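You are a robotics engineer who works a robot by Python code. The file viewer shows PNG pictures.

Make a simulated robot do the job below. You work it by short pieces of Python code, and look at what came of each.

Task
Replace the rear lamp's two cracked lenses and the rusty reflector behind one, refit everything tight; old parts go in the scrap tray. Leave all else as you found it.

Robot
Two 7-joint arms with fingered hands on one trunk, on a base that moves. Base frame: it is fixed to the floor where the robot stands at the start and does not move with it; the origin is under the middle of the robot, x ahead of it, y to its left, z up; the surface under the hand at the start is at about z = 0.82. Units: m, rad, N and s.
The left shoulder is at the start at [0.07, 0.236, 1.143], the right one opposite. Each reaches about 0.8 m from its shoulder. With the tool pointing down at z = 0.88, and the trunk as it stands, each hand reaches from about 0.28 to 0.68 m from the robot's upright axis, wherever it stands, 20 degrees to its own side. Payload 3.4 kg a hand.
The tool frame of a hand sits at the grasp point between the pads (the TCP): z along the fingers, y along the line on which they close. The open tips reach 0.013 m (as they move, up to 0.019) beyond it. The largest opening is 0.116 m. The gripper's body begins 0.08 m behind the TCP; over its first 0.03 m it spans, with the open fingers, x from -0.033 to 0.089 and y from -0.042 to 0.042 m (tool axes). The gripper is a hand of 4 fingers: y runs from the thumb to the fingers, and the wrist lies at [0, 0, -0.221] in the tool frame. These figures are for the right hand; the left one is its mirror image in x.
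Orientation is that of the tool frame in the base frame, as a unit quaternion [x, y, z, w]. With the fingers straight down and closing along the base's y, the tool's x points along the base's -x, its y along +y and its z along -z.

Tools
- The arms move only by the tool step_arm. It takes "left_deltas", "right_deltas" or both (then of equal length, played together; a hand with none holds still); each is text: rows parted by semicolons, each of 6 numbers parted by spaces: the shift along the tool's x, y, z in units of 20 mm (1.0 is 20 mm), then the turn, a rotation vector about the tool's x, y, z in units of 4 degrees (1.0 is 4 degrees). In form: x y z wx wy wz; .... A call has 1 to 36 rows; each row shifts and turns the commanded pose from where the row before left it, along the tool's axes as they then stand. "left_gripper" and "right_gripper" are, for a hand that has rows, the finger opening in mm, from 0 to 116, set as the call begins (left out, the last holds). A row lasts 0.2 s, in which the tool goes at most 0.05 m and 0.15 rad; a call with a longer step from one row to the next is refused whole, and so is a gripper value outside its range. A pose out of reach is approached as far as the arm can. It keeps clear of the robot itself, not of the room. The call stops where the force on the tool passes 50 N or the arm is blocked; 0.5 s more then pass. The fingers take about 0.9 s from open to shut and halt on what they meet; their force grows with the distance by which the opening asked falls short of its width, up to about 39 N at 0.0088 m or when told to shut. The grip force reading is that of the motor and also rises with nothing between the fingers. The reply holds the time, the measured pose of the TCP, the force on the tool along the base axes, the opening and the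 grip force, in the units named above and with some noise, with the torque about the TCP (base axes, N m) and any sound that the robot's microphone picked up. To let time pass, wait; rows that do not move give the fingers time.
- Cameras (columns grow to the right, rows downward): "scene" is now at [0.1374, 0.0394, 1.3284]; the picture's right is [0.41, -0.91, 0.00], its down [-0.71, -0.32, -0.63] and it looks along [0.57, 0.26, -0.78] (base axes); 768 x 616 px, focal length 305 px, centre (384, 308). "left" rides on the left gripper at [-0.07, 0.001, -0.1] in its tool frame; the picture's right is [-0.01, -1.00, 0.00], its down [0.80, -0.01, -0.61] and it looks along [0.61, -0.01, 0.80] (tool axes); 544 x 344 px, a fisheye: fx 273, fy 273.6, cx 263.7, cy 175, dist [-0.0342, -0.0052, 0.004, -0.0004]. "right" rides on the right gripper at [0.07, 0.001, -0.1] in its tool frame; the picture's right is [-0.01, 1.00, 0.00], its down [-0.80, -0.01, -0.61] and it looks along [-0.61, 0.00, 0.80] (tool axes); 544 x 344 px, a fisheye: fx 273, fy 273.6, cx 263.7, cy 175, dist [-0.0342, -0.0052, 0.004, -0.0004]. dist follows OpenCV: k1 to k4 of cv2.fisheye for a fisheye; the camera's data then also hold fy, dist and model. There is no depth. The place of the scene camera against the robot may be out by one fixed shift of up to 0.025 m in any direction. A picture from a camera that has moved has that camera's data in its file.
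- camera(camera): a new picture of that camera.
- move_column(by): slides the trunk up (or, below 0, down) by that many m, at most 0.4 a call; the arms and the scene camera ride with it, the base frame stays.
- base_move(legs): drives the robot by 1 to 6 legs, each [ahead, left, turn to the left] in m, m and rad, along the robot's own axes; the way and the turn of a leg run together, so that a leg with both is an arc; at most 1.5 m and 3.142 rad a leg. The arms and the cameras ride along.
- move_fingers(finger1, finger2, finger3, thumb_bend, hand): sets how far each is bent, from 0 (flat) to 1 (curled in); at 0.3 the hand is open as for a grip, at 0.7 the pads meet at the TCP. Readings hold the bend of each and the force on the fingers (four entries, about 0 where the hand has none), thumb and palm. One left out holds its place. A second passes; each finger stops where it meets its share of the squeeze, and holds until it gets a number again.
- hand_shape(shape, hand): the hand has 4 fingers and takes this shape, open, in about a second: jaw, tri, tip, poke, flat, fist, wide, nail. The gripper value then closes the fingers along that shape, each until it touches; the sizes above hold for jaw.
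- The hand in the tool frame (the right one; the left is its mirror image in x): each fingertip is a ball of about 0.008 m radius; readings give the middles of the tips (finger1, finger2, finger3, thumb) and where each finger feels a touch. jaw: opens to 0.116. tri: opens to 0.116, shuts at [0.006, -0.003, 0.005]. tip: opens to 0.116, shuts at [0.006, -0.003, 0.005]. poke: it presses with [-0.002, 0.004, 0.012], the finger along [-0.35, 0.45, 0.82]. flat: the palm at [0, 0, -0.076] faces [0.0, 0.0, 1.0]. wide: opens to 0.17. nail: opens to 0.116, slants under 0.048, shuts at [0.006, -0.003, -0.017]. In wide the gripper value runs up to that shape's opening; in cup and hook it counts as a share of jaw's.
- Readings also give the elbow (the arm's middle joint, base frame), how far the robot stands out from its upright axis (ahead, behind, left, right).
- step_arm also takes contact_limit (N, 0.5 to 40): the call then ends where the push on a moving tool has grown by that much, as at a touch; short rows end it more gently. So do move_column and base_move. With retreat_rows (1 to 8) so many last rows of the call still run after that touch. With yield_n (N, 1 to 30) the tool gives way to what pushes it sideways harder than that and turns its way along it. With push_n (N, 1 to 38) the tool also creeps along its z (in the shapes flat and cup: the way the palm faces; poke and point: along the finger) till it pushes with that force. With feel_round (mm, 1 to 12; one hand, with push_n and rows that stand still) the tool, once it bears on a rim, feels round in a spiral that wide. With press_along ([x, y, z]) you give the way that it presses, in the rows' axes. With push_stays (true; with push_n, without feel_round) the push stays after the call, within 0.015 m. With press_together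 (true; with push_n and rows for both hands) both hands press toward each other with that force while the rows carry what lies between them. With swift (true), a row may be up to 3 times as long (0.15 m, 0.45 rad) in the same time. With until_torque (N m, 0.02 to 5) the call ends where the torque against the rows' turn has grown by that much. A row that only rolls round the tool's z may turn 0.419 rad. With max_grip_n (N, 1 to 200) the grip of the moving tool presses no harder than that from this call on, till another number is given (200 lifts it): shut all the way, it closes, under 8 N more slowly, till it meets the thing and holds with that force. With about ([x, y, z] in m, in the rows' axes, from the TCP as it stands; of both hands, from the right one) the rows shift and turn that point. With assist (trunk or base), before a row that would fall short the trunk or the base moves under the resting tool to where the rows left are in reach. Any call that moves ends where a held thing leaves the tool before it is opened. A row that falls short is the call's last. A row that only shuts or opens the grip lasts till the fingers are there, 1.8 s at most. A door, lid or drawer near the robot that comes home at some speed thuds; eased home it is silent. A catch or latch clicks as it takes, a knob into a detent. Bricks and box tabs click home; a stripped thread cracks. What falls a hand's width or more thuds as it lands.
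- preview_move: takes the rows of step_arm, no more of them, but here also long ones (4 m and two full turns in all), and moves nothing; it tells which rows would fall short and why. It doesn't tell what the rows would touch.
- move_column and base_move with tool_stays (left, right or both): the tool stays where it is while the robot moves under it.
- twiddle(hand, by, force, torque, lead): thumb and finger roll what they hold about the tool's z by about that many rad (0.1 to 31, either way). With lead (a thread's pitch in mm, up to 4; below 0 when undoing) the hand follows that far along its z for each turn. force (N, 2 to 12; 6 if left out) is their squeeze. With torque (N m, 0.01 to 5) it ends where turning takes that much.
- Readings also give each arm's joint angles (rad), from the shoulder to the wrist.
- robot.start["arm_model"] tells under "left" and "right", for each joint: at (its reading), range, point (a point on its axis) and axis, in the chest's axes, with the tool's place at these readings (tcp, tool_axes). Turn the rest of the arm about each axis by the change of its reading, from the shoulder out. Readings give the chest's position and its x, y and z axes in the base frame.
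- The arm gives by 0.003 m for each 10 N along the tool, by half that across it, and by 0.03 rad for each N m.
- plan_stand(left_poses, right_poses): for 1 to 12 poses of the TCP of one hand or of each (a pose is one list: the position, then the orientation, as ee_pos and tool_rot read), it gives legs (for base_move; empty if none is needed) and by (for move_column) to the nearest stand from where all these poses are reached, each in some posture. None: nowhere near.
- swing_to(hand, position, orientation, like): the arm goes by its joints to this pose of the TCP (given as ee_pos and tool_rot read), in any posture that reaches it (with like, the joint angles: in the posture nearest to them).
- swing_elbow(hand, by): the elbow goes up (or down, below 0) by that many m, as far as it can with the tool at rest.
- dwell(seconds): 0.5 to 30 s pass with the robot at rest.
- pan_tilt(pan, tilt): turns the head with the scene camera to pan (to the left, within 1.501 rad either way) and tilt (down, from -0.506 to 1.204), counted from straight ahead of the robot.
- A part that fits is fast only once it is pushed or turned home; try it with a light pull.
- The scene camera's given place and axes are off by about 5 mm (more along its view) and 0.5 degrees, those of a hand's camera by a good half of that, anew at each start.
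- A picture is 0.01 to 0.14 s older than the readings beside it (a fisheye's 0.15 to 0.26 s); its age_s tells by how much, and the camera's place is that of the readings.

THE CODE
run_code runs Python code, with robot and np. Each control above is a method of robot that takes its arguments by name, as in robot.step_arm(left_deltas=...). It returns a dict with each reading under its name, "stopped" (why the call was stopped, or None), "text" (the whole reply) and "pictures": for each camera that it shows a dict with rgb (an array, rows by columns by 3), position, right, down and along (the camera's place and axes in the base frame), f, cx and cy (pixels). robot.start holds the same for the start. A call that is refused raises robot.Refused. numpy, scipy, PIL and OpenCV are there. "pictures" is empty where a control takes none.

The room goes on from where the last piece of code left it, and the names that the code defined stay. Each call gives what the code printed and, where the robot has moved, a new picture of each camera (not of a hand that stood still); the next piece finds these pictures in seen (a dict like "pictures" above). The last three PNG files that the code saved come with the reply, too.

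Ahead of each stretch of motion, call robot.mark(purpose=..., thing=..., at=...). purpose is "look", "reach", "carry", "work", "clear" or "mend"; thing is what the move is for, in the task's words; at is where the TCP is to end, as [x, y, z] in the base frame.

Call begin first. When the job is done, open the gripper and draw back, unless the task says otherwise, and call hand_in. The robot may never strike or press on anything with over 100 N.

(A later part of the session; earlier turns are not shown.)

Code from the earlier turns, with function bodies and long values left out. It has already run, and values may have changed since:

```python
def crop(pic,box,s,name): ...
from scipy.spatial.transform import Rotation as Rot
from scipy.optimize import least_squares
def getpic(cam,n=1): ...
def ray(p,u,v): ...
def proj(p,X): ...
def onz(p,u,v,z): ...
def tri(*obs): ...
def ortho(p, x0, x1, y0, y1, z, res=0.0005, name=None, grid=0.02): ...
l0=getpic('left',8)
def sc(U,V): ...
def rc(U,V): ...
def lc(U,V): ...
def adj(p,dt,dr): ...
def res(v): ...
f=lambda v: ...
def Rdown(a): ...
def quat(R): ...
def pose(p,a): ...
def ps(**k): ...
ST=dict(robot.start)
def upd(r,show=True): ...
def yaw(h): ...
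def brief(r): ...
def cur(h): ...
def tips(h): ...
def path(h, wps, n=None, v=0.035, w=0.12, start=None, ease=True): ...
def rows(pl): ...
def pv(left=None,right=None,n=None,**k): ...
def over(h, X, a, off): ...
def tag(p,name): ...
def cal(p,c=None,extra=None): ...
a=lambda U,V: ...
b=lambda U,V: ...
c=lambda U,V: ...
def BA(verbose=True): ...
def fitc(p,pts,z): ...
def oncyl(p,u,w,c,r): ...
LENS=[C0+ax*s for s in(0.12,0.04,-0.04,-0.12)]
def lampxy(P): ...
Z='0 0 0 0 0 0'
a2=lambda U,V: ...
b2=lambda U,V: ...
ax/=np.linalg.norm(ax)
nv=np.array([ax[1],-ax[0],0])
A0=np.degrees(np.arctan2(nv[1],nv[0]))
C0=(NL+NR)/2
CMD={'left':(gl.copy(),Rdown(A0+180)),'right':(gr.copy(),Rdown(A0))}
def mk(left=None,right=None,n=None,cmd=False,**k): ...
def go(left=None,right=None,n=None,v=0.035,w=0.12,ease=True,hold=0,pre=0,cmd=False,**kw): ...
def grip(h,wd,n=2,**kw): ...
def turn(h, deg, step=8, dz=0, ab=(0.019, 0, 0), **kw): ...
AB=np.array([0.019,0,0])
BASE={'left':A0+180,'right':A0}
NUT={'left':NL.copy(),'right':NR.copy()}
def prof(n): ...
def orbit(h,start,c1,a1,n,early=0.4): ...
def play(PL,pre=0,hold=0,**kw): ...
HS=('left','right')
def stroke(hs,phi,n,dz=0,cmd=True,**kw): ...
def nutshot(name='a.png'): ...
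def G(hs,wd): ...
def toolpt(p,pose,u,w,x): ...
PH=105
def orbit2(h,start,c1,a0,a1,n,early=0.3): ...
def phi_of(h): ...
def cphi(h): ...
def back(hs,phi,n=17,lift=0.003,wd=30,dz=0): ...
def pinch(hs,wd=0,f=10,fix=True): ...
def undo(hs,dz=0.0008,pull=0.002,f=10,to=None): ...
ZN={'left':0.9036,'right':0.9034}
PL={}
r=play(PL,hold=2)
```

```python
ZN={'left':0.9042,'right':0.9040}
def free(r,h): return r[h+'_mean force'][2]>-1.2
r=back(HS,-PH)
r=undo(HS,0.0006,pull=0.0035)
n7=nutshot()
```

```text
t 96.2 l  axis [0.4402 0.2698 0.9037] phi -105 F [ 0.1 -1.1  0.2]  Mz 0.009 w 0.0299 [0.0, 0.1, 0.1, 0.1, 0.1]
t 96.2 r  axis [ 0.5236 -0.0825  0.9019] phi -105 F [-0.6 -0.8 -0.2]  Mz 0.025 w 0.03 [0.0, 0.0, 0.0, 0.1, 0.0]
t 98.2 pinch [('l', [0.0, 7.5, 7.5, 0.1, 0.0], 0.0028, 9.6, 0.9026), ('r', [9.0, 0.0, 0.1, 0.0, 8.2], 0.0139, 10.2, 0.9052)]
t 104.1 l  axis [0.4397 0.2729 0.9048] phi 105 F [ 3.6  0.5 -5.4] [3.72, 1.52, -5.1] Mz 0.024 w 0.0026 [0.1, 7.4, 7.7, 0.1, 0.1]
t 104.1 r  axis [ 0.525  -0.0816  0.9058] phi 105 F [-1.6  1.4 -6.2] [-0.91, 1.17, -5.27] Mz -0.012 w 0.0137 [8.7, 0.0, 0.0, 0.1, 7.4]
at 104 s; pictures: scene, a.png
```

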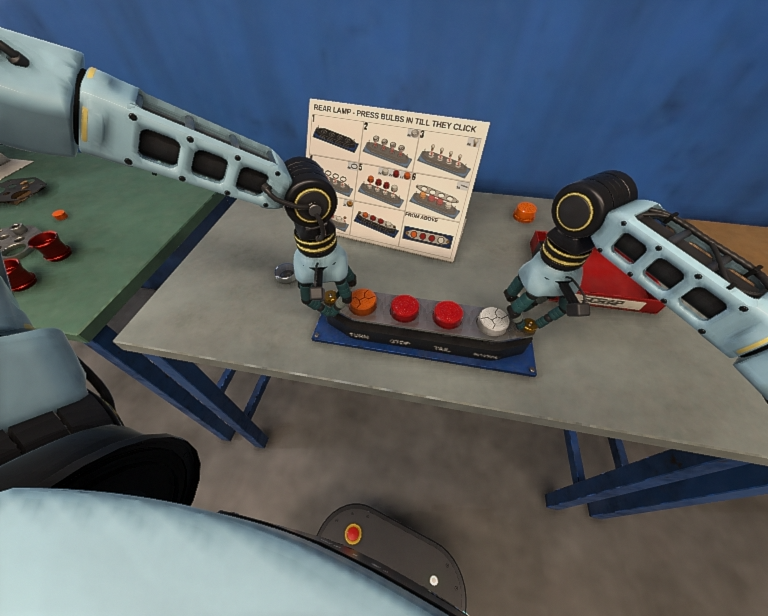

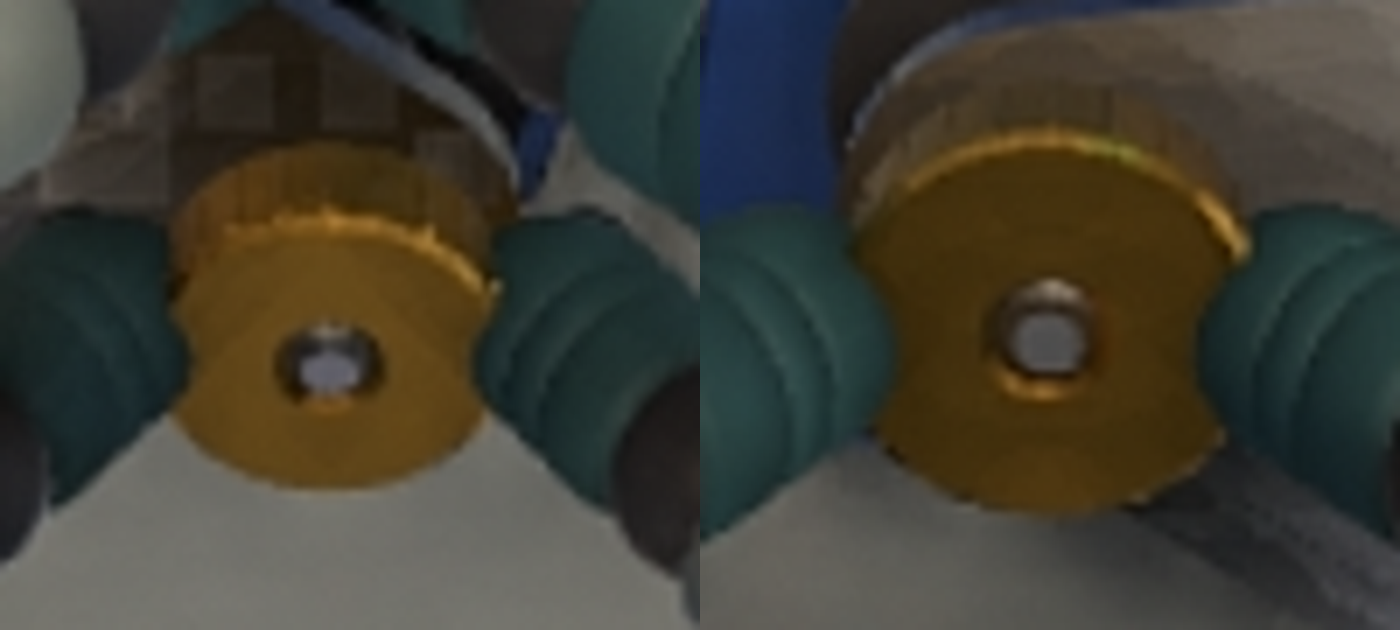

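```python
NS=0
def cycle(hs,k,rise=0.0003):
    global NS
    for i in range(k):
        r=back(hs,-PH,dz=rise-0.0006)
        if r['stopped'] or max(np.linalg.norm(r[h+'_contact_force']) for h in hs)>8: return r
        r=undo(hs,0.0006,pull=0.0035);NS+=1
        if r['stopped'] or any(r[h+'_mean force'][2]>-1.5 for h in hs): return r
    return r
r=cycle(HS,4,rise=0.0001);print(NS,ZN)
n8=nutshot()
```

```text
t 109.8 l  axis [0.4382 0.2709 0.9042] phi -105 F [ 0.5 -0.1  0.2]  Mz 0.008 w 0.0318 [0.0, 0.0, 0.0, 0.0, 0.2]
t 109.8 r  axis [ 0.5251 -0.0824  0.9045] phi -105 F [0.8 0.9 0.2]  Mz -0.028 w 0.0307 [0.1, 0.0, 0.0, 0.0, 0.0]
t 111.8 pinch [('l', [0.0, 8.4, 8.9, 0.1, 0.0], 0.0057, 9.5, 0.904), ('r', [8.6, 0.0, 0.1, 0.0, 7.4], 0.0163, 9.9, 0.9042)]
t 117.9 l  axis [0.4398 0.272  0.9064] phi 105 F [-1.   2.5 -5. ] [-0.45, 2.14, -4.31] Mz -0.031 w 0.0057 [0.0, 7.2, 9.1, 0.0, 0.0]
t 117.9 r  axis [ 0.5248 -0.082   0.9062] phi 105 F [-1.4 -2.4 -6.2] [-1.46, -2.62, -5.27] Mz -0.037 w 0.0158 [6.6, 0.0, 0.1, 0.1, 7.7]
t 123.5 l  axis [0.4398 0.2713 0.9044] phi -105 F [ 0.5 -0.2 -0.7]  Mz -0.004 w 0.0297 [0.1, 0.0, 0.0, 0.0, 0.0]
t 123.5 r  axis [ 0.5236 -0.0811  0.9049] phi -105 F [-0.1  0.3 -0.7]  Mz 0.004 w 0.0319 [0.1, 0.0, 0.0, 0.0, 0.0]
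t 128.8 pinch [('l', [0.0, 8.3, 7.9, 0.1, 0.0], 0.0075, 9.7, 0.9039), ('r', [9.8, 0.0, 0.0, 0.0, 8.7], 0.0126, 10.2, 0.9047)]
t 134.9 l  axis [0.4385 0.2714 0.9065] phi 105 F [ 3.5  3.2 -6.1] [3.76, 2.15, -5.7] Mz -0.051 w 0.007 [0.0, 7.0, 8.3, 0.1, 0.0]
t 134.9 r  axis [ 0.5261 -0.0806  0.9076] phi 105 F [-3.4 -3.7 -2.1] [-3.37, -2.8, -2.05] Mz -0.011 w 0.0132 [8.0, 0.0, 0.1, 0.0, 9.9]
t 141.0 l  axis [0.4386 0.2709 0.9048] phi -105 F [-0.3  0.2  0.4]  Mz 0.014 w 0.0317 [0.0, 0.1, 0.0, 0.1, 0.0]
t 141.0 r  axis [ 0.5267 -0.0812  0.907 ] phi -105 F [0.7 0.5 0. ]  Mz -0.040 w 0.0297 [0.1, 0.0, 0.0, 0.0, 0.1]
t 143.2 pinch [('l', [0.0, 5.1, 6.0, 0.0, 0.1], 0.0042, 9.4, 0.9041), ('r', [7.8, 0.0, 0.0, 0.0, 8.3], 0.0145, 9.5, 0.9025)]
t 149.3 l  axis [0.4389 0.2721 0.9078] phi 105 F [ 1.7  2.6 -2.7] [2.13, 2.16, -1.36] Mz 0.012 w 0.0056 [0.1, 7.2, 8.7, 0.0, 0.0]
t 149.3 r  axis [ 0.5252 -0.0805  0.9057] phi 105 F [ 0.4 -2.5 -1.3] [0.99, -2.76, -0.71] Mz -0.005 w 0.0144 [7.3, 0.0, 0.1, 0.0, 9.8]
3 {'left': 0.9051000000000003, 'right': 0.9049000000000004}
at 149 s; pictures: scene, left, a.png
```

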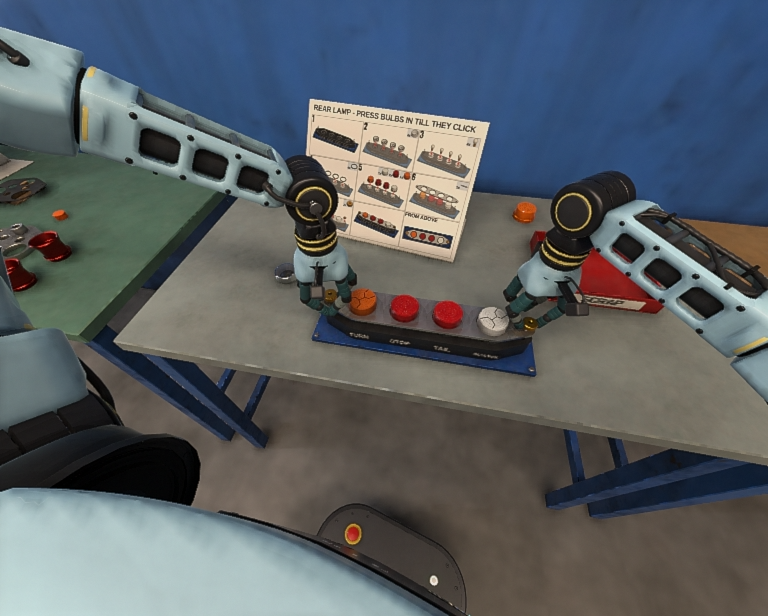

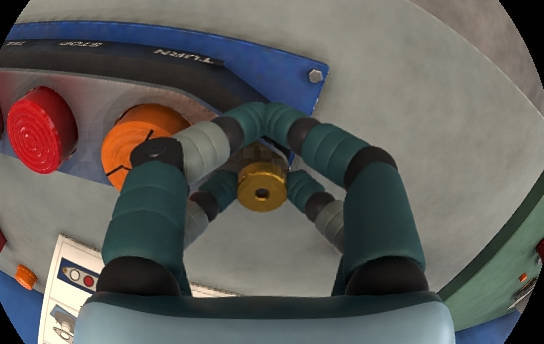

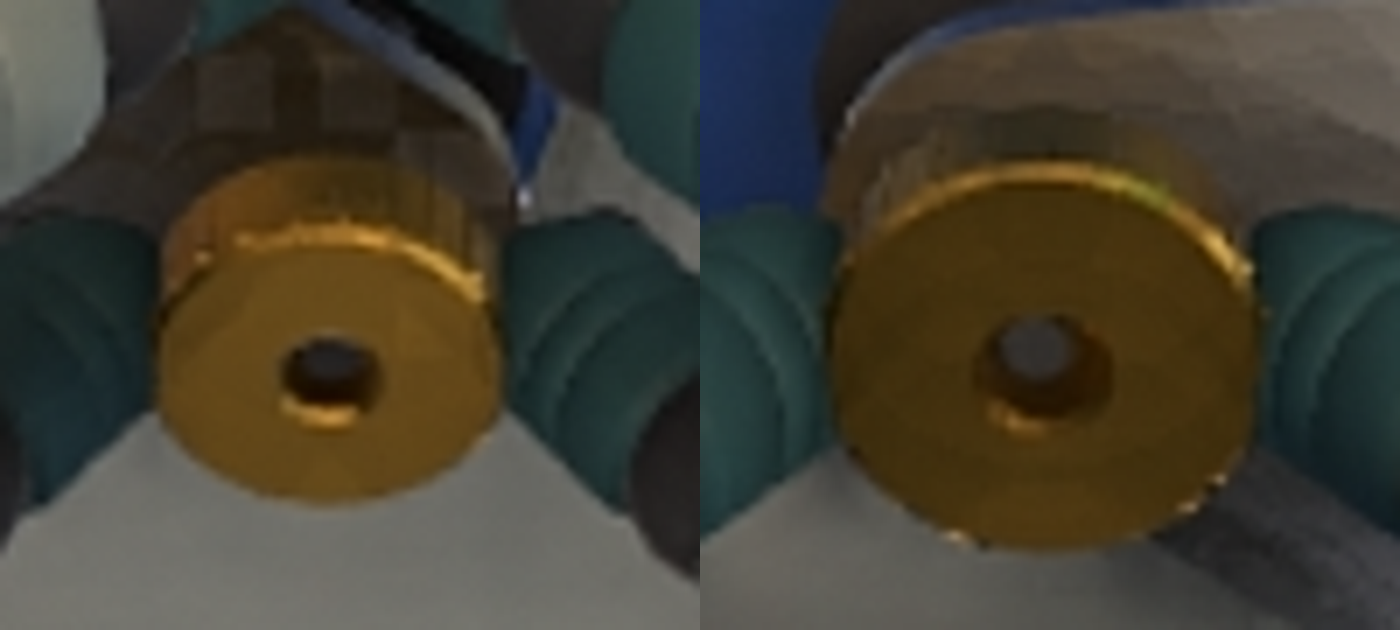

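```python
robot.mark(purpose='carry',thing='the two thumb nuts',at=(CMD['right'][0]+[0,0,0.02]).tolist())
PL={}
for h in HS:
    F=np.array(ST[h+'_mean force']);p,R=CMD[h];d=np.r_[F[:2]*0.00025,0]
    PL[h]=[(p,R)]+[(p+d+[0,0,z],R) for z in(0.002,0.005,0.009,0.014,0.020)]
r=play(PL,contact_limit=6)
print(r.get('left_touch'),r.get('right_touch'))
n9=nutshot()
```

```text
t 150.8 l  axis [0.4392 0.272  0.9277] phi 105 F [ 0.7  0.2 -0.6]  Mz -0.017 w 0.0056 [0.1, 8.0, 7.9, 0.1, 0.1]
t 150.8 r  axis [ 0.5247 -0.0808  0.9262] phi 104 F [ 0.8 -0.3 -0.8]  Mz -0.062 w 0.0144 [8.6, 0.0, 0.0, 0.0, 8.6]
[None, [0.0201, 0.0129, 0.0045], [0.0171, -0.0121, 0.0047], None] [[0.0198, 0.0126, 0.0037], None, None, [0.0183, -0.0123, 0.0042]]
at 151 s; pictures: scene, right, left, a.png
```

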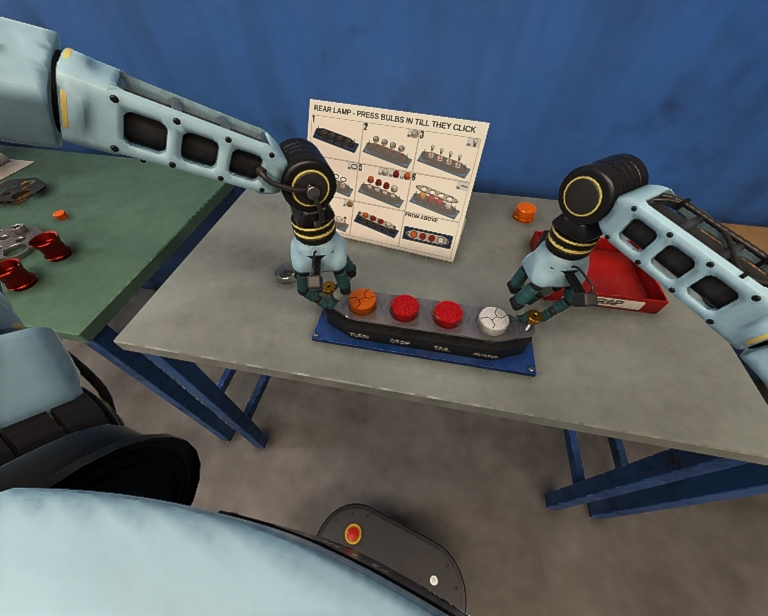

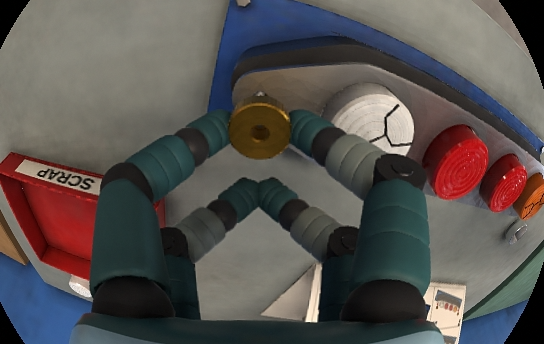

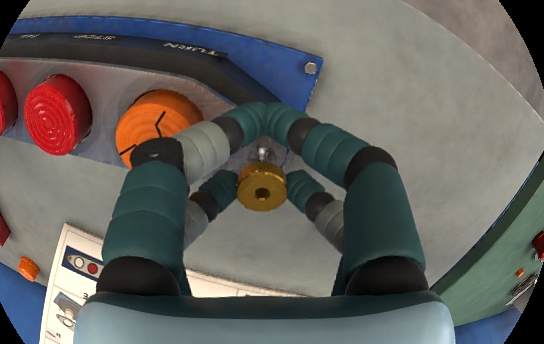

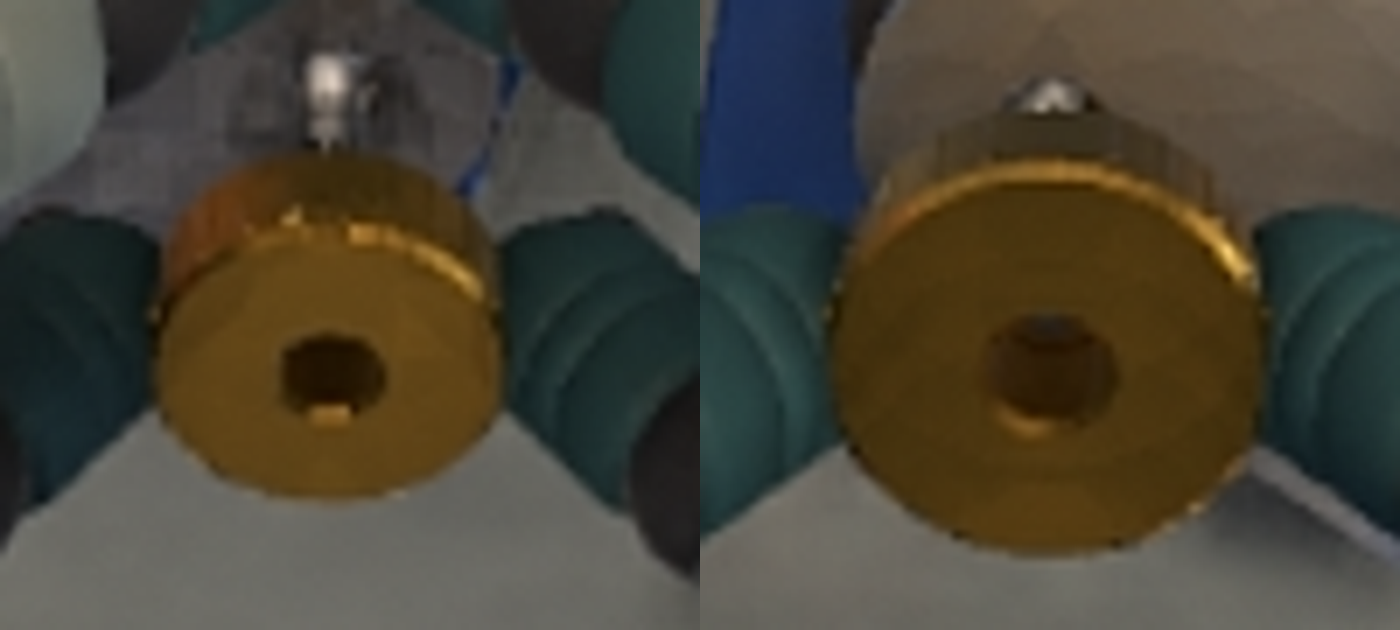

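```python
PARK={'left':np.array([0.395,0.375]),'right':np.array([0.535,-0.195])}
T={h:np.r_[PARK[h],0.845]-Rdown(BASE[h]+20)@AB for h in HS}
robot.mark(purpose='carry',thing='the two thumb nuts',at=(T['right']-[0,0,0.01]).tolist())
W={h:[(np.r_[cur(h)[0][:2]*0.6+T[h][:2]*0.4,0.937],BASE[h]+70),(T[h]+[0,0,0.055],BASE[h]+30),(T[h],BASE[h]+20)] for h in HS}
r=go(left=W['left'],right=W['right'],v=0.025)
r=go(left=[(T['left']-[0,0,0.014],None)],right=[(T['right']-[0,0,0.014],None)],n=7,ease=False,contact_limit=3)
print(r.get('left_touch'),r.get('right_touch'))
```

```text
t 154.9 stopped: None
  > left joints allow a turn about the tool's z of: [4.014, -1.92]
  > right joints allow a turn about the tool's z of: [2.967, -3.142]
  left [0.3846 0.3911 0.8448] yaw -146.5 z [-0.004 -0.003 -1.   ] F [-0.5, 0.0, -0.6] M [0.0, 0.03, 0.0] w 0.0056 g 10.1 ff [0.1, 7.8, 7.9, 0.0, 0.0, 0.1]
  right [ 0.5455 -0.211   0.8434] yaw 33.7 z [ 0.002  0.004 -1.   ] F [-0.8, -0.2, -0.3] M [0.02, -0.02, -0.01] w 0.0145 g 10.1 ff [8.7, 0.1, 0.1, 0.0, 8.7, 0.0]
t 157.1 stopped: stopped in row 7 (left hand): the force on the tool changed by as much as was asked; the commanded pose now lies on the row's line, as far along as the tool got
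  > left joints allow a turn about the tool's z of: [4.014, -1.92]
  > right joints allow a turn about the tool's z of: [2.967, -2.967]
  > stopped in row 7 (left hand): the force on the tool changed by as much as was asked; the commanded pose now lies on the row's line, as far along as the tool got
  left [0.3847 0.3898 0.8345] yaw -146.3 z [-0.004 -0.003 -1.   ] F [-0.1, 1.0, 2.1] M [0.08, 0.01, 0.01] w 0.0056 g 10.4 ff [0.1, 8.3, 9.0, 0.1, 0.0, 0.0]
  right [ 0.546  -0.2102  0.8337] yaw 33.7 z [ 0.005  0.004 -1.   ] F [0.7, 0.4, -0.1] M [-0.04, -0.05, -0.02] w 0.0146 g 9.6 ff [8.7, 0.0, 0.1, 0.0, 8.8, 0.0]
[None, [0.0194, 0.0135, 0.0041], [0.0179, -0.0129, 0.0051], None] [[0.0189, 0.0126, 0.0036], None, None, [0.0179, -0.0112, 0.0035]]
at 157 s; pictures: scene, right, left
```

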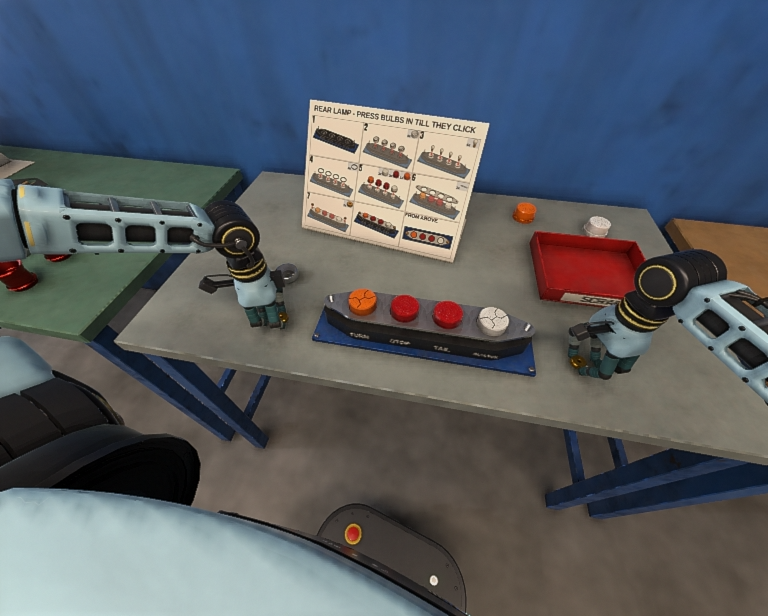

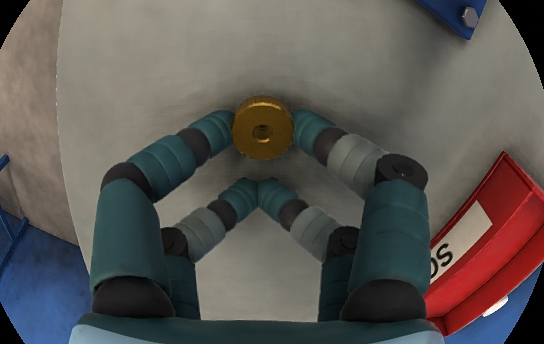

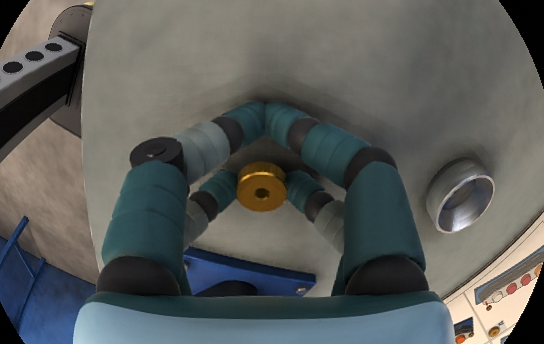

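```python
l6=tag(getpic('left',6),'left');r6=tag(getpic('right',4),'right');s2=tag(getpic('scene',6),'scene')
crop(l6,(410,140,510,245),8,'a.png')
crop(n9[0],(0,10,340,200),4,'b.png')
crop(n9[1],(210,20,544,230),4,'c.png')
```

```text
at 157 s; pictures: a.png, b.png, c.png
```

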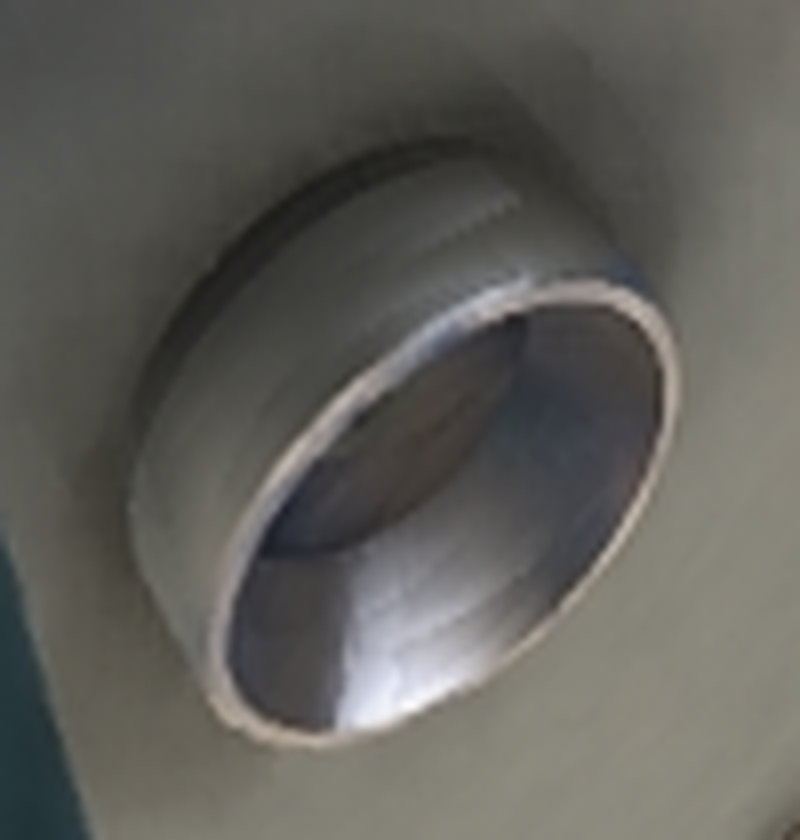

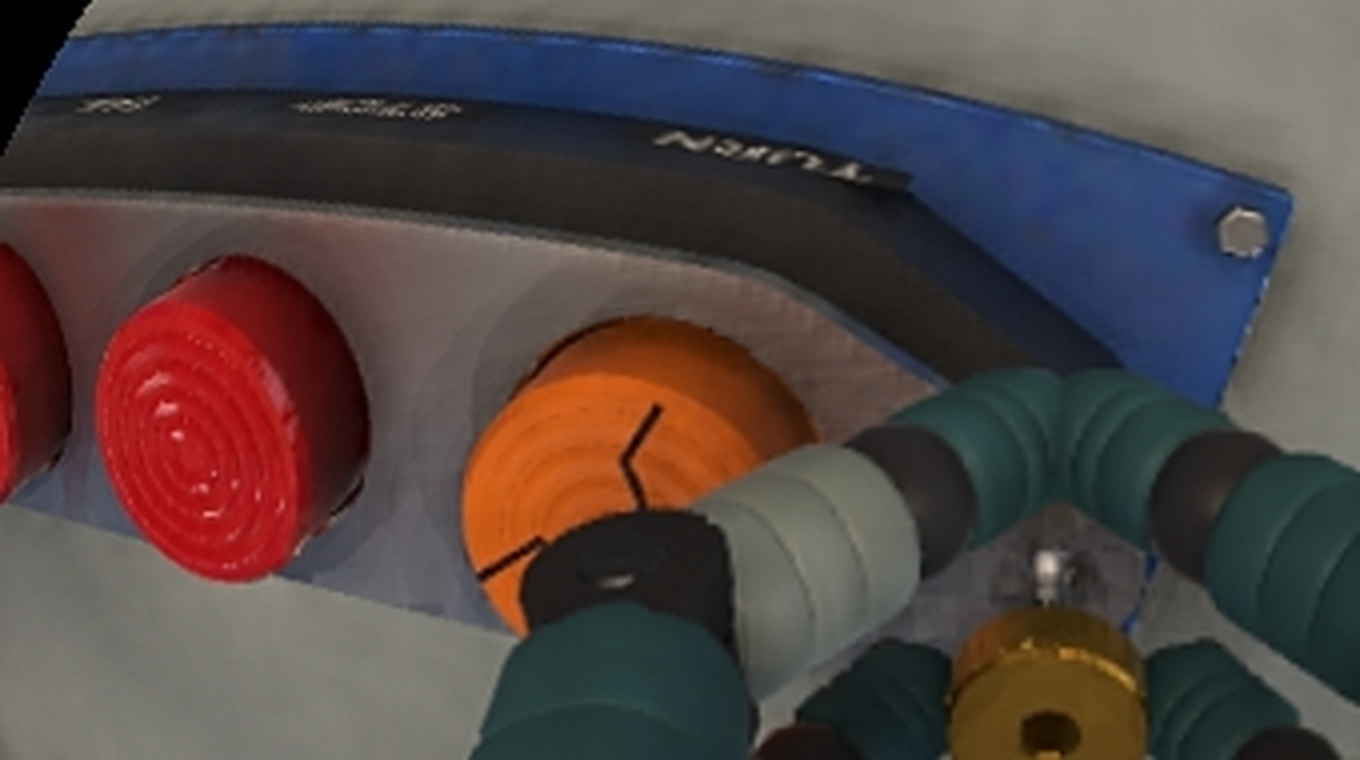

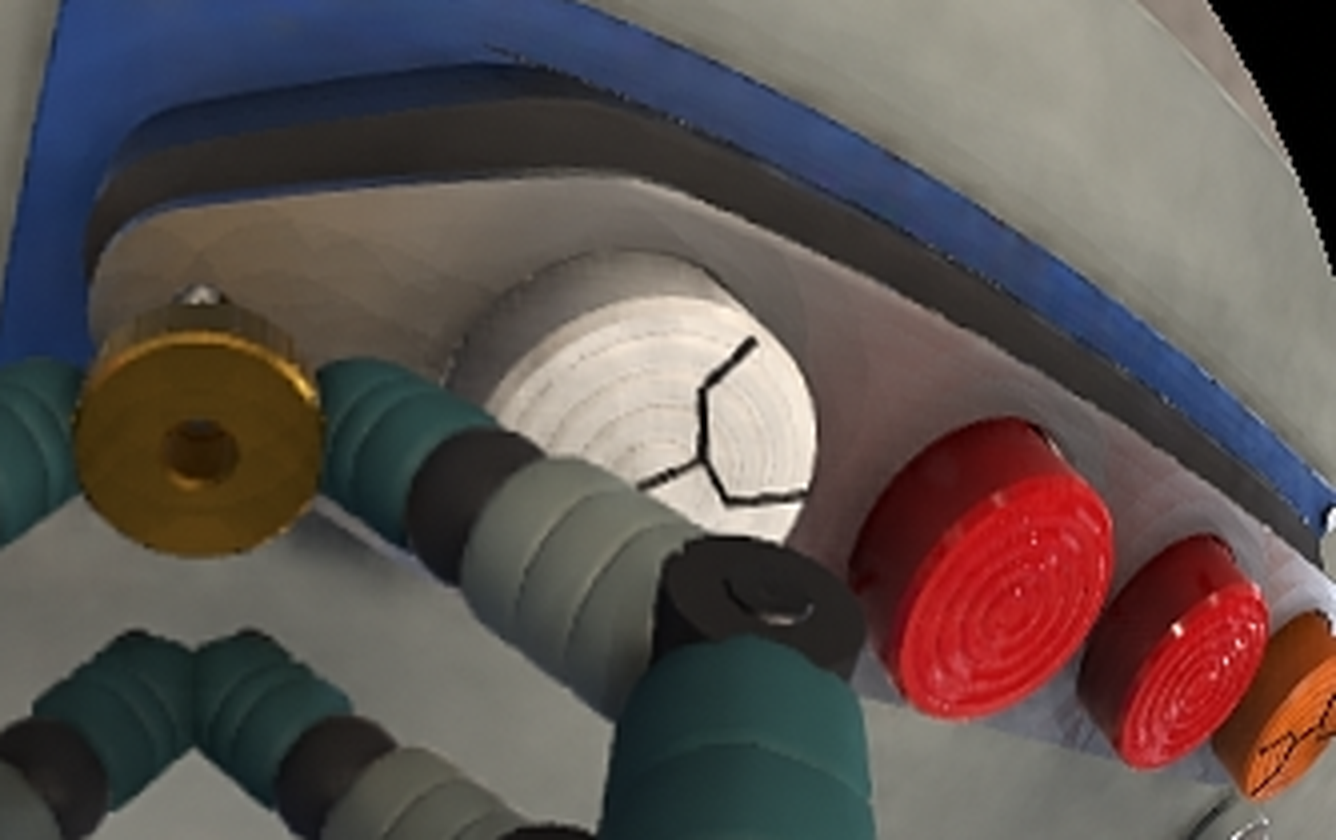

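```python
def sect(p,u,w):
    q=cal(p);d=ray(q,u,w);o=q['position']-C0
    return np.array([o@nv,q['position'][2]]),np.array([d@nv,d[2]])
def nz(p,u,w,zs):
    o,d=sect(p,u,w);return np.array([o[0]+d[0]*(z-o[1])/d[1] for z in zs])
zs=[0.826,0.85,0.86,0.865,0.87,0.875,0.88,0.888];print(zs)
L9,R9=n9
for nm,o in [('housing top edge',[(L9,600/4,10+158/4),(R9,210+850/4,20+205/4),c(1100,58),sc(620,425),b(195,800)]),('housing foot',[(L9,600/4,10+118/4),c(1100,12),sc(620,482)]),
             ('bezel top edge',[(L9,600/4,10+250/4),(R9,210+850/4,20+280/4),c(1100,178),sc(620,383),b(212,860)]),('bezel lower edge',[(L9,600/4,10+240/4),c(1100,165),sc(620,392)])]:
    print(nm)
    for x in o:print('   ',nz(*x,zs))
e6=lambda U,V:(l6,410+U/8,140+V/8)
rim=[e6(590,277),e6(682,375),e6(600,570),e6(320,746),e6(205,680),e6(350,385),e6(470,690),e6(470,305)]
for z in(0.835,0.84,0.845,0.85):print(z,fitc(l6,rim,z))
print(fitc(l6,[e6(440,138),e6(215,262),e6(140,400),e6(320,170)],0.821))
crop(s2,(260,245,315,300),14,'a.png')
```

```text
[0.826, 0.85, 0.86, 0.865, 0.87, 0.875, 0.88, 0.888]
housing top edge
    [-0.031  -0.0375 -0.0402 -0.0416 -0.043  -0.0443 -0.0457 -0.0479]
    [-0.0386 -0.04   -0.0405 -0.0408 -0.0411 -0.0413 -0.0416 -0.0421]
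    [-0.0308 -0.0374 -0.0402 -0.0415 -0.0429 -0.0443 -0.0456 -0.0478]
    [-0.0124 -0.0285 -0.0352 -0.0386 -0.042  -0.0453 -0.0487 -0.054 ]
    [-0.0505 -0.0452 -0.043  -0.0419 -0.0408 -0.0397 -0.0386 -0.0369]
housing foot
    [-0.0392 -0.0448 -0.0471 -0.0483 -0.0494 -0.0506 -0.0517 -0.0536]
    [-0.0374 -0.0435 -0.046  -0.0473 -0.0485 -0.0498 -0.051  -0.0531]
    [-0.0419 -0.0566 -0.0627 -0.0658 -0.0689 -0.0719 -0.075  -0.0799]
bezel top edge
    [-0.0116 -0.0204 -0.0241 -0.0259 -0.0278 -0.0296 -0.0315 -0.0344]
    [-0.0235 -0.0267 -0.028  -0.0287 -0.0293 -0.03   -0.0306 -0.0317]
    [-0.0133 -0.0213 -0.0247 -0.0263 -0.028  -0.0297 -0.0313 -0.034 ]
    [ 0.0105 -0.0067 -0.0139 -0.0174 -0.021  -0.0246 -0.0282 -0.0339]
    [-0.0488 -0.0438 -0.0417 -0.0406 -0.0395 -0.0385 -0.0374 -0.0357]
bezel lower edge
    [-0.0137 -0.0223 -0.0259 -0.0277 -0.0295 -0.0312 -0.033  -0.0359]
    [-0.0152 -0.0231 -0.0264 -0.028  -0.0296 -0.0313 -0.0329 -0.0355]
    [ 0.0055 -0.0115 -0.0185 -0.0221 -0.0256 -0.0291 -0.0326 -0.0383]
0.835 (array([0.5179, 0.4392]), np.float64(0.0546), np.float64(0.00038))
0.84 (array([0.5094, 0.4397]), np.float64(0.0519), np.float64(0.00036))
0.845 (array([0.501 , 0.4401]), np.float64(0.0492), np.float64(0.00035))
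0.85 (array([0.4925, 0.4405]), np.float64(0.0465), np.float64(0.00033))
(array([0.5054, 0.4405]), np.float64(0.0437), np.float64(0.0001))
at 157 s; pictures: a.png
```

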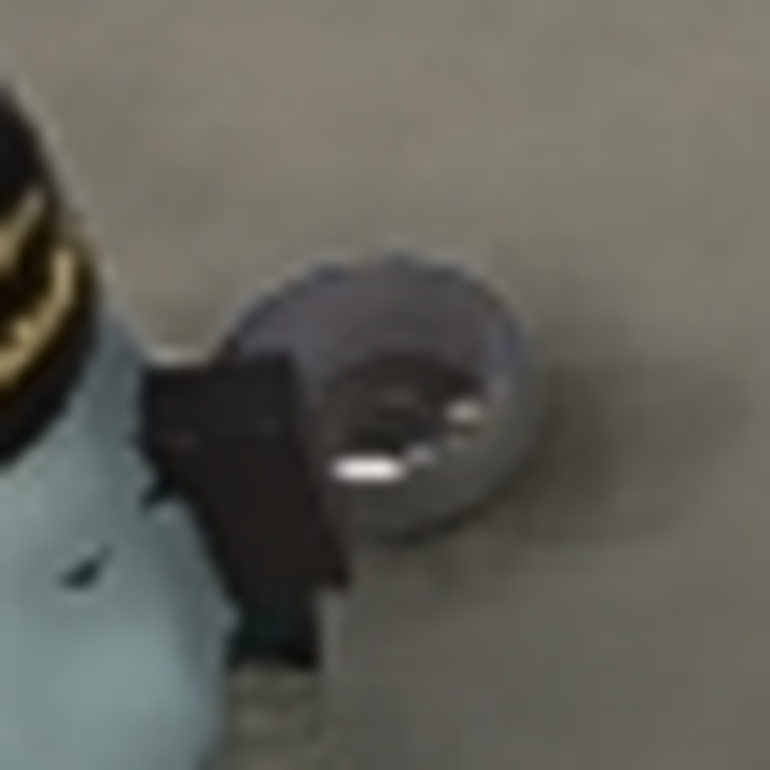

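```python
robot.mark(purpose='clear',thing='the two thumb nuts',at=(cur('right')[0]+[0,0,0.05]).tolist())
pl,pr=cur('left')[0],cur('right')[0]
r=go(left=[(pl+[0,0,0.05],None)],right=[(pr+[0,0,0.05],None)],pre=2,v=0.02,left_gripper=38,right_gripper=38)
l7=tag(getpic('left',3),'left');r7=tag(getpic('right',3),'right')
BZ=np.r_[C0[:2],0.889]
robot.mark(purpose='reach',thing='bezel of the rear lamp',at=BZ.tolist())
r=go(left=[(pl+[0.01,-0.04,0.10],BASE['left']+12),(BZ+[-0.015,0.06,0.065],BASE['left']),(BZ+[0,0,0.045],None)],right=[(np.r_[(C0-ax*0.29)[:2],0.96],BASE['right'])],left_gripper=90,right_gripper=76)
```

```text
t 160.7 stopped: None
  > left joints allow a turn about the tool's z of: [4.014, -1.92]
  > right joints allow a turn about the tool's z of: [2.967, -3.142]
  left [0.3836 0.3906 0.8836] yaw -146.3 z [-0.004 -0.003 -1.   ] F [-0.2, -0.1, 0.2] M [-0.01, 0.03, -0.01] w 0.0382 g 0.1 ff [0.1, 0.0, 0.0, 0.1, 0.0, 0.0]
  right [ 0.5468 -0.2106  0.8834] yaw 33.7 z [ 0.005  0.004 -1.   ] F [-0.4, 0.0, -0.4] M [0.01, -0.01, -0.03] w 0.0388 g 0.1 ff [0.0, 0.0, 0.0, 0.0, 0.0, 0.0]
t 163.6 stopped: None
  > left hand out of reach, approached as far as the arm can: row 12 (row 12: joint 1, 2 at its end (1 is at the shoulder); short by 0.019 m and 0.0 rad)
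  > left joints allow a turn about the tool's z of: [4.189, -1.745]
  > right joints allow a turn about the tool's z of: [2.443, -3.491]
  left [0.4766 0.1239 0.9464] yaw -166.6 z [ 0.002 -0.001 -1.   ] F [-0.7, -0.6, 0.4] M [-0.01, -0.03, 0.02] w 0.0898 g 0.0 ff [0.1, 0.1, 0.0, 0.1, 0.0, 0.0]
  right [ 0.5495 -0.1878  0.9576] yaw 14.4 z [ 0.003 -0.002 -1.   ] F [-0.7, 0.1, 0.5] M [-0.01, 0.0, -0.01] w 0.0764 g 0.1 ff [0.0, 0.0, 0.0, 0.0, 0.1, 0.0]
at 164 s; pictures: scene, right, left
```

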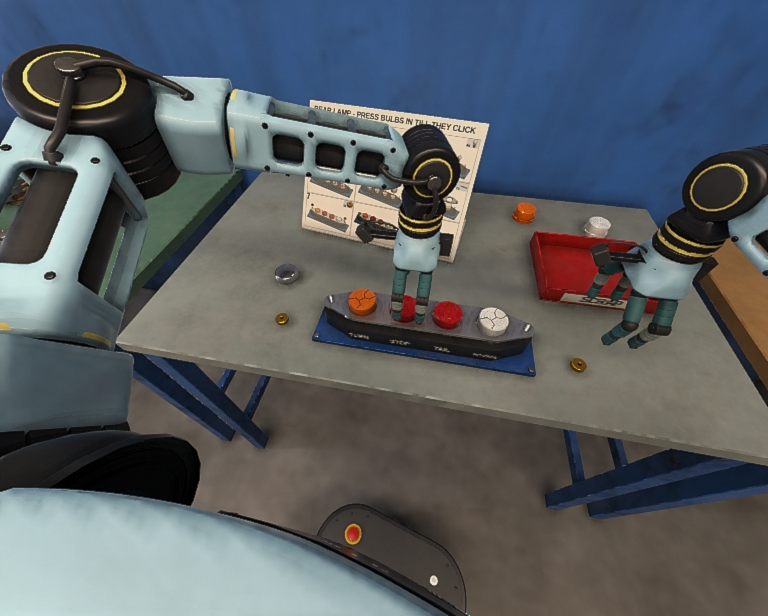

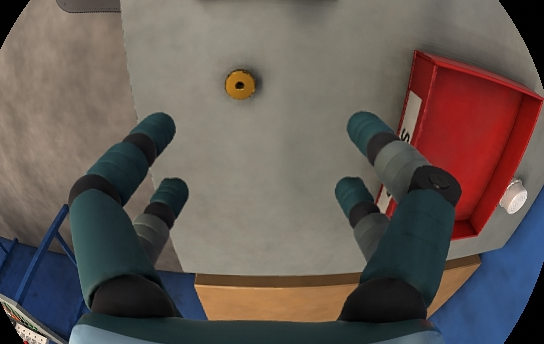

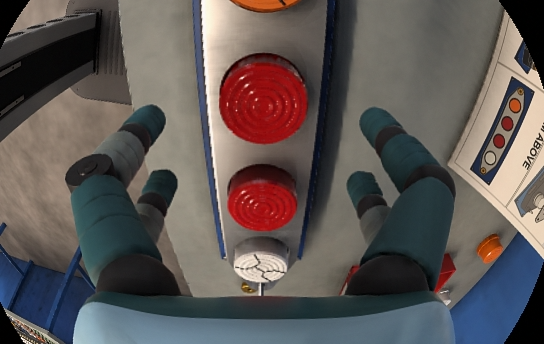

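```python
AM=robot.start['arm_model']
def fk(h,q,full=False):
    m=AM[h];R=np.eye(3);t=np.zeros(3);pts=[]
    for i in range(7):
        a=np.array(m['axis'][i]);p=np.array(m['point'][i]);pts.append(R@p+t)
        Ri=Rot.from_rotvec(a/np.linalg.norm(a)*(q[i]-m['at'][i])).as_matrix()
        t=t+R@(p-Ri@p);R=R@Ri
    P=R@np.array(m['tcp'])+t;Q=R@np.array(m['tool_axes']).T
    return (P,Q,np.array(pts)) if full else (P,Q)
def chest(base=None,dz=0):
    if base is None: return np.array(ST['chest position'])+[0,0,dz],np.array(ST['chest axes']).T
    return np.array([base[0],base[1],1.1444+dz]),Rot.from_euler('z',base[2]).as_matrix()
def ik(h,P,Q,q0,base=None,dz=0,marg=0.03):
    c,Rc=chest(base,dz);P=Rc.T@(np.array(P)-c);Q=Rc.T@Q;rg=np.array(AM[h]['range']);lo,hi=rg[:,0]+marg,rg[:,1]-marg
    q0=np.clip(q0,lo+1e-4,hi-1e-4)
    def f(q):
        p,R=fk(h,q);return np.r_[(p-P)*10,Rot.from_matrix(R.T@Q).as_rotvec(),0.003*(q-q0)]
    s=least_squares(f,q0,bounds=(lo,hi),max_nfev=60);p,R,pts=fk(h,s.x,True)
    return s.x,np.linalg.norm(s.fun[:3])/10+np.linalg.norm(s.fun[3:6])*0.1,c+Rc@pts[3]
for h in HS:
    c,Rc=chest();p,R=fk(h,ST[h+'_joint angles']);print(h,ST[h+'_joint angles'],c+Rc@p,ST[h+'_ee_pos'],ST[h+'_elbow'])
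qL=np.array(ST['left_joint angles']);qR=np.array(ST['right_joint angles'])
for nm,q0 in[('now',qL),('mirror',np.array([1.46,0.4,-1.37,1.39,1.44,-1.7,0.7])),('mirror2',np.array([1.46,0.4,-1.37,1.39,1.44,-1.7,-2.2])),('mirror wristflip',np.array([1.6,0.5,-1.9,1.6,-1.4,1.4,1.0]))]:
    for a_ in(A0+180,A0):
        print(nm,round(a_),ik('left',BZ,Rdown(a_),q0))
for bs in[(0,-0.05,0),(0,-0.1,0),(0.05,-0.1,0),(0.1,-0.1,0),(0,0,-0.2),(0.1,0,-0.3)]:
    print(bs,[ik('left',P,Rdown(A0+180),qL,bs)[1].round(3) for P in(BZ,BZ+[0,0,0.05],BZ+nv*0.135-[0,0,0.05],LENS[0],LENS[3],[0.505,0.44,0.84])])
r=robot.preview_move(**mk(left=[(BZ,None)],n=1));print(r['text'])
```

```text
left [-1.162, 2.56, 1.145, 1.719, -1.257, 1.337, 1.265] [0.4747 0.1225 0.9463] [0.4766, 0.1239, 0.9464] [0.299, 0.3673, 1.2275]
right [1.382, 0.586, -1.171, 1.384, 1.353, -1.824, 0.487] [ 0.5474 -0.188   0.9569] [0.5495, -0.1878, 0.9576] [0.3088, -0.3636, 1.1098]
now 194 (array([-1.1219,  2.5356,  0.9376,  1.8514, -1.3167,  0.9298,  1.3152]), np.float64(0.03238966974726144), array([0.2911, 0.3721, 1.2305]))
now 14 (array([-0.8643,  2.5356,  0.3804,  2.0029,  0.0687,  0.1879,  2.972 ]), np.float64(0.08401535231039507), array([0.2622, 0.3823, 1.2721]))
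mirror 194 (array([ 1.4314,  0.5387, -1.4932,  1.6348,  1.4519, -1.5837, -1.8147]), np.float64(3.371959851301936e-06), array([0.3165, 0.3512, 1.11  ]))
mirror 14 (array([ 1.3428,  0.5289, -1.383 ,  1.6354,  1.3788, -1.6528,  1.3162]), np.float64(1.1899890483312855e-06), array([0.3143, 0.3491, 1.0911]))
mirror2 194 (array([ 1.3534,  0.5302, -1.3961,  1.6348,  1.3876, -1.6445, -1.824 ]), np.float64(9.042860131032073e-07), array([0.3146, 0.3494, 1.0933]))
mirror2 14 (array([ 2.324 ,  0.0752, -2.5356,  2.2613,  0.7866, -0.8314, -2.972 ]), np.float64(0.1256965755264804), array([0.2853, 0.2396, 1.3125]))
mirror wristflip 194 (array([ 1.7156,  0.5133, -1.8477,  1.6341, -1.4552,  1.3589,  1.3272]), np.float64(6.068627913031771e-07), array([0.3195, 0.3456, 1.171 ]))
mirror wristflip 14 (array([ 1.6656,  0.5246, -1.7849,  1.6347, -1.4984,  1.3994, -1.8103]), np.float64(4.171058724934808e-06), array([0.3194, 0.3481, 1.1601]))
(0, -0.05, 0) [np.float64(0.01), np.float64(0.0), np.float64(0.08), np.float64(0.0), np.float64(0.079), np.float64(0.0)]
(0, -0.1, 0) [np.float64(0.0), np.float64(0.0), np.float64(0.062), np.float64(0.0), np.float64(0.05), np.float64(0.001)]
(0.05, -0.1, 0) [np.float64(0.0), np.float64(0.0), np.float64(0.032), np.float64(0.0), np.float64(0.032), np.float64(0.0)]
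(0.1, -0.1, 0) [np.float64(0.0), np.float64(0.0), np.float64(0.007), np.float64(0.0), np.float64(0.019), np.float64(0.0)]
(0, 0, -0.2) [np.float64(0.0), np.float64(0.0), np.float64(0.034), np.float64(0.0), np.float64(0.047), np.float64(0.0)]
(0.1, 0, -0.3) [np.float64(0.0), np.float64(0.0), np.float64(0.0), np.float64(0.012), np.float64(0.005), np.float64(0.0)]
left hand would fall short: row 1 (row 1: joint 1, 2 at its end (1 is at the shoulder); short by 0.062 m and 0.0 rad; another posture of the arm reaches the last pose; with assist the robot looks for a place from which the rows are in reach)
left fingertips at the last pose, as now bent (base frame): [[0.425, 0.1, 0.884], [0.434, 0.063, 0.884], [0.537, 0.088, 0.884], [0.528, 0.125, 0.884]]
at 164 s; pictures: scene
```

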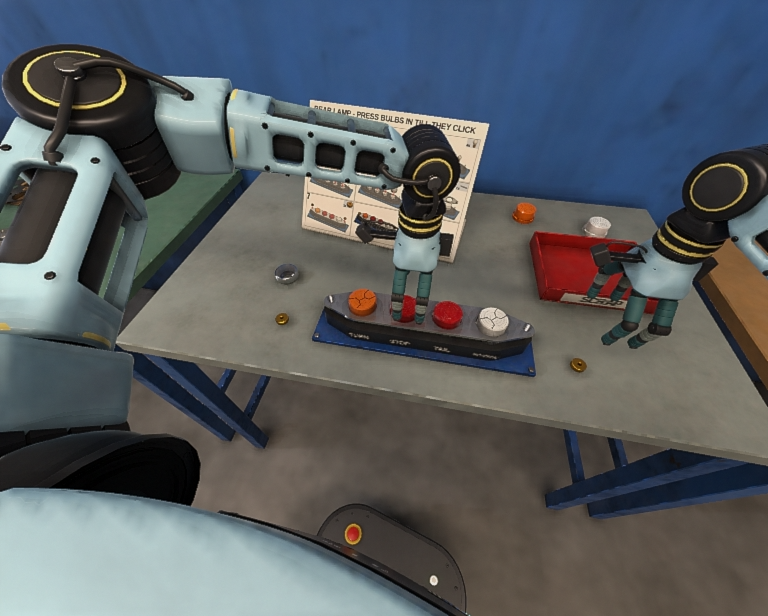

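```python
q=cal(l0)
for uv in[(510,248),(440,262),(537,290)]:
    d=ray(q,*uv);print(uv,[q['position']+d*(x-q['position'][0])/d[0] for x in(0.06,0.1,0.14)])
zl=lambda P,z:np.r_[np.array(P)[:2],z]
LENS=[C0+ax*s for s in(0.12,0.04,-0.04,-0.12)]
TL=[(BZ,A0+180),(zl(LENS[0],0.875),A0+180),(np.array([0.505,0.44,0.838]),A0+180),(zl(LENS[3],0.875),A0+180),(BZ+nv*0.13-[0,0,0.054],A0+180)]
TR=[(zl(LENS[3],0.875),A0),(zl(LENS[0],0.875),A0),(np.array([0.745,-0.18,0.85]),A0+40)]
for bx in(0.1,0.15):
  for by in(-0.15,-0.08,0):
    for th in(-0.2,0,0.2):
        bs=(bx,by,th)
        print(bs,'L',np.array([ik('left',P,Rdown(a_),qL,bs)[1] for P,a_ in TL]).round(3),'R',np.array([ik('right',P,Rdown(a_),qR,bs)[1] for P,a_ in TR]).round(3))
```

```text
(510, 248) [array([ 0.06  , -0.1938,  0.97  ]), array([ 0.1   , -0.1325,  0.9932]), array([ 0.14  , -0.0711,  1.0164])]
(440, 262) [array([0.06  , 0.0618, 0.9622]), array([0.1   , 0.0976, 0.9862]), array([0.14  , 0.1333, 1.0102])]
(537, 290) [array([ 0.06  , -0.2199,  1.1119]), array([ 0.1   , -0.1559,  1.1208]), array([ 0.14  , -0.0919,  1.1298])]
(0.1, -0.15, -0.2) L [0. 0. 0. 0. 0.] R [0.011 0.148 0.049]
(0.1, -0.15, 0) L [0. 0. 0. 0. 0.] R [0.    0.102 0.02 ]
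(0.1, -0.15, 0.2) L [0.    0.    0.    0.049 0.049] R [0.   0.06 0.  ]
(0.1, -0.08, -0.2) L [0. 0. 0. 0. 0.] R [0.    0.096 0.037]
(0.1, -0.08, 0) L [0.    0.    0.    0.037 0.013] R [0.    0.057 0.009]
(0.1, -0.08, 0.2) L [0.012 0.    0.    0.094 0.076] R [0.    0.019 0.   ]
(0.1, 0, -0.2) L [0.    0.    0.    0.035 0.   ] R [0.    0.047 0.029]
(0.1, 0, 0) L [0.007 0.    0.    0.091 0.048] R [0.    0.011 0.002]
(0.1, 0, 0.2) L [0.054 0.    0.    0.157 0.119] R [0. 0. 0.]
(0.15, -0.15, -0.2) L [0.011 0.    0.    0.    0.   ] R [0.002 0.141 0.022]
(0.15, -0.15, 0) L [0. 0. 0. 0. 0.] R [0.  0.1 0. ]
(0.15, -0.15, 0.2) L [0.    0.    0.    0.033 0.021] R [0.    0.059 0.   ]
(0.15, -0.08, -0.2) L [0.01  0.018 0.    0.    0.   ] R [0.    0.091 0.01 ]
(0.15, -0.08, 0) L [0.    0.    0.    0.028 0.   ] R [0.    0.055 0.   ]
(0.15, -0.08, 0.2) L [0.    0.    0.    0.077 0.048] R [0.    0.019 0.   ]
(0.15, 0, -0.2) L [0.    0.026 0.    0.032 0.   ] R [0.    0.043 0.002]
(0.15, 0, 0) L [0.    0.001 0.    0.082 0.028] R [0.   0.01 0.  ]
(0.15, 0, 0.2) L [0.041 0.    0.    0.14  0.091] R [0. 0. 0.]
at 164 s; pictures: none, as the robot has not moved
```

```python
import itertools,time
t0=time.time();out=[]
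for bx,by,th in itertools.product((0.12,0.17),(-0.1,-0.05,0.0),(0.1,0.2,0.3,0.4)):
    bs=(bx,by,th)
    eL=[ik('left',P,Rdown(a_),qL,bs)[1] for P,a_ in TL[:2]];eR=[ik('right',P,Rdown(a_),qR,bs)[1] for P,a_ in TR]
    out.append((max(eL+eR),bs,np.round(eL,3),np.round(eR,3)))
for o in sorted(out,key=lambda x:x[0])[:8]:print(o)
print(ik('right',TR[1][0],Rdown(A0),qR,(0.15,-0.08,0.2)),time.time()-t0)
```

```text
(np.float64(0.008616514764223286), (0.17, -0.05, 0.2), array([0.009, 0.   ]), array([0.   , 0.004, 0.   ]))
(np.float64(0.013297636380595413), (0.17, -0.1, 0.3), array([0.003, 0.   ]), array([0.   , 0.013, 0.   ]))
(np.float64(0.017009663642609654), (0.17, 0.0, 0.1), array([0.017, 0.   ]), array([0., 0., 0.]))
(np.float64(0.019249542256814627), (0.12, -0.1, 0.3), array([0.019, 0.   ]), array([0.   , 0.012, 0.   ]))
(np.float64(0.020052055618160213), (0.12, -0.05, 0.1), array([0., 0.]), array([0.  , 0.02, 0.  ]))
(np.float64(0.02045786242143464), (0.12, -0.05, 0.2), array([0.02, 0.  ]), array([0.   , 0.002, 0.   ]))
(np.float64(0.020804500259204804), (0.17, -0.05, 0.1), array([0., 0.]), array([0.   , 0.021, 0.   ]))
(np.float64(0.024197659969265244), (0.17, -0.1, 0.4), array([0.024, 0.   ]), array([0., 0., 0.]))
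(array([ 1.3983, -0.3714, -1.5707,  1.1546,  1.3875, -1.4341,  1.4913]), np.float64(0.019006358360684292), array([ 0.4753, -0.1271,  1.1016])) 4.48297119140625
at 164 s; pictures: none, as the robot has not moved
```

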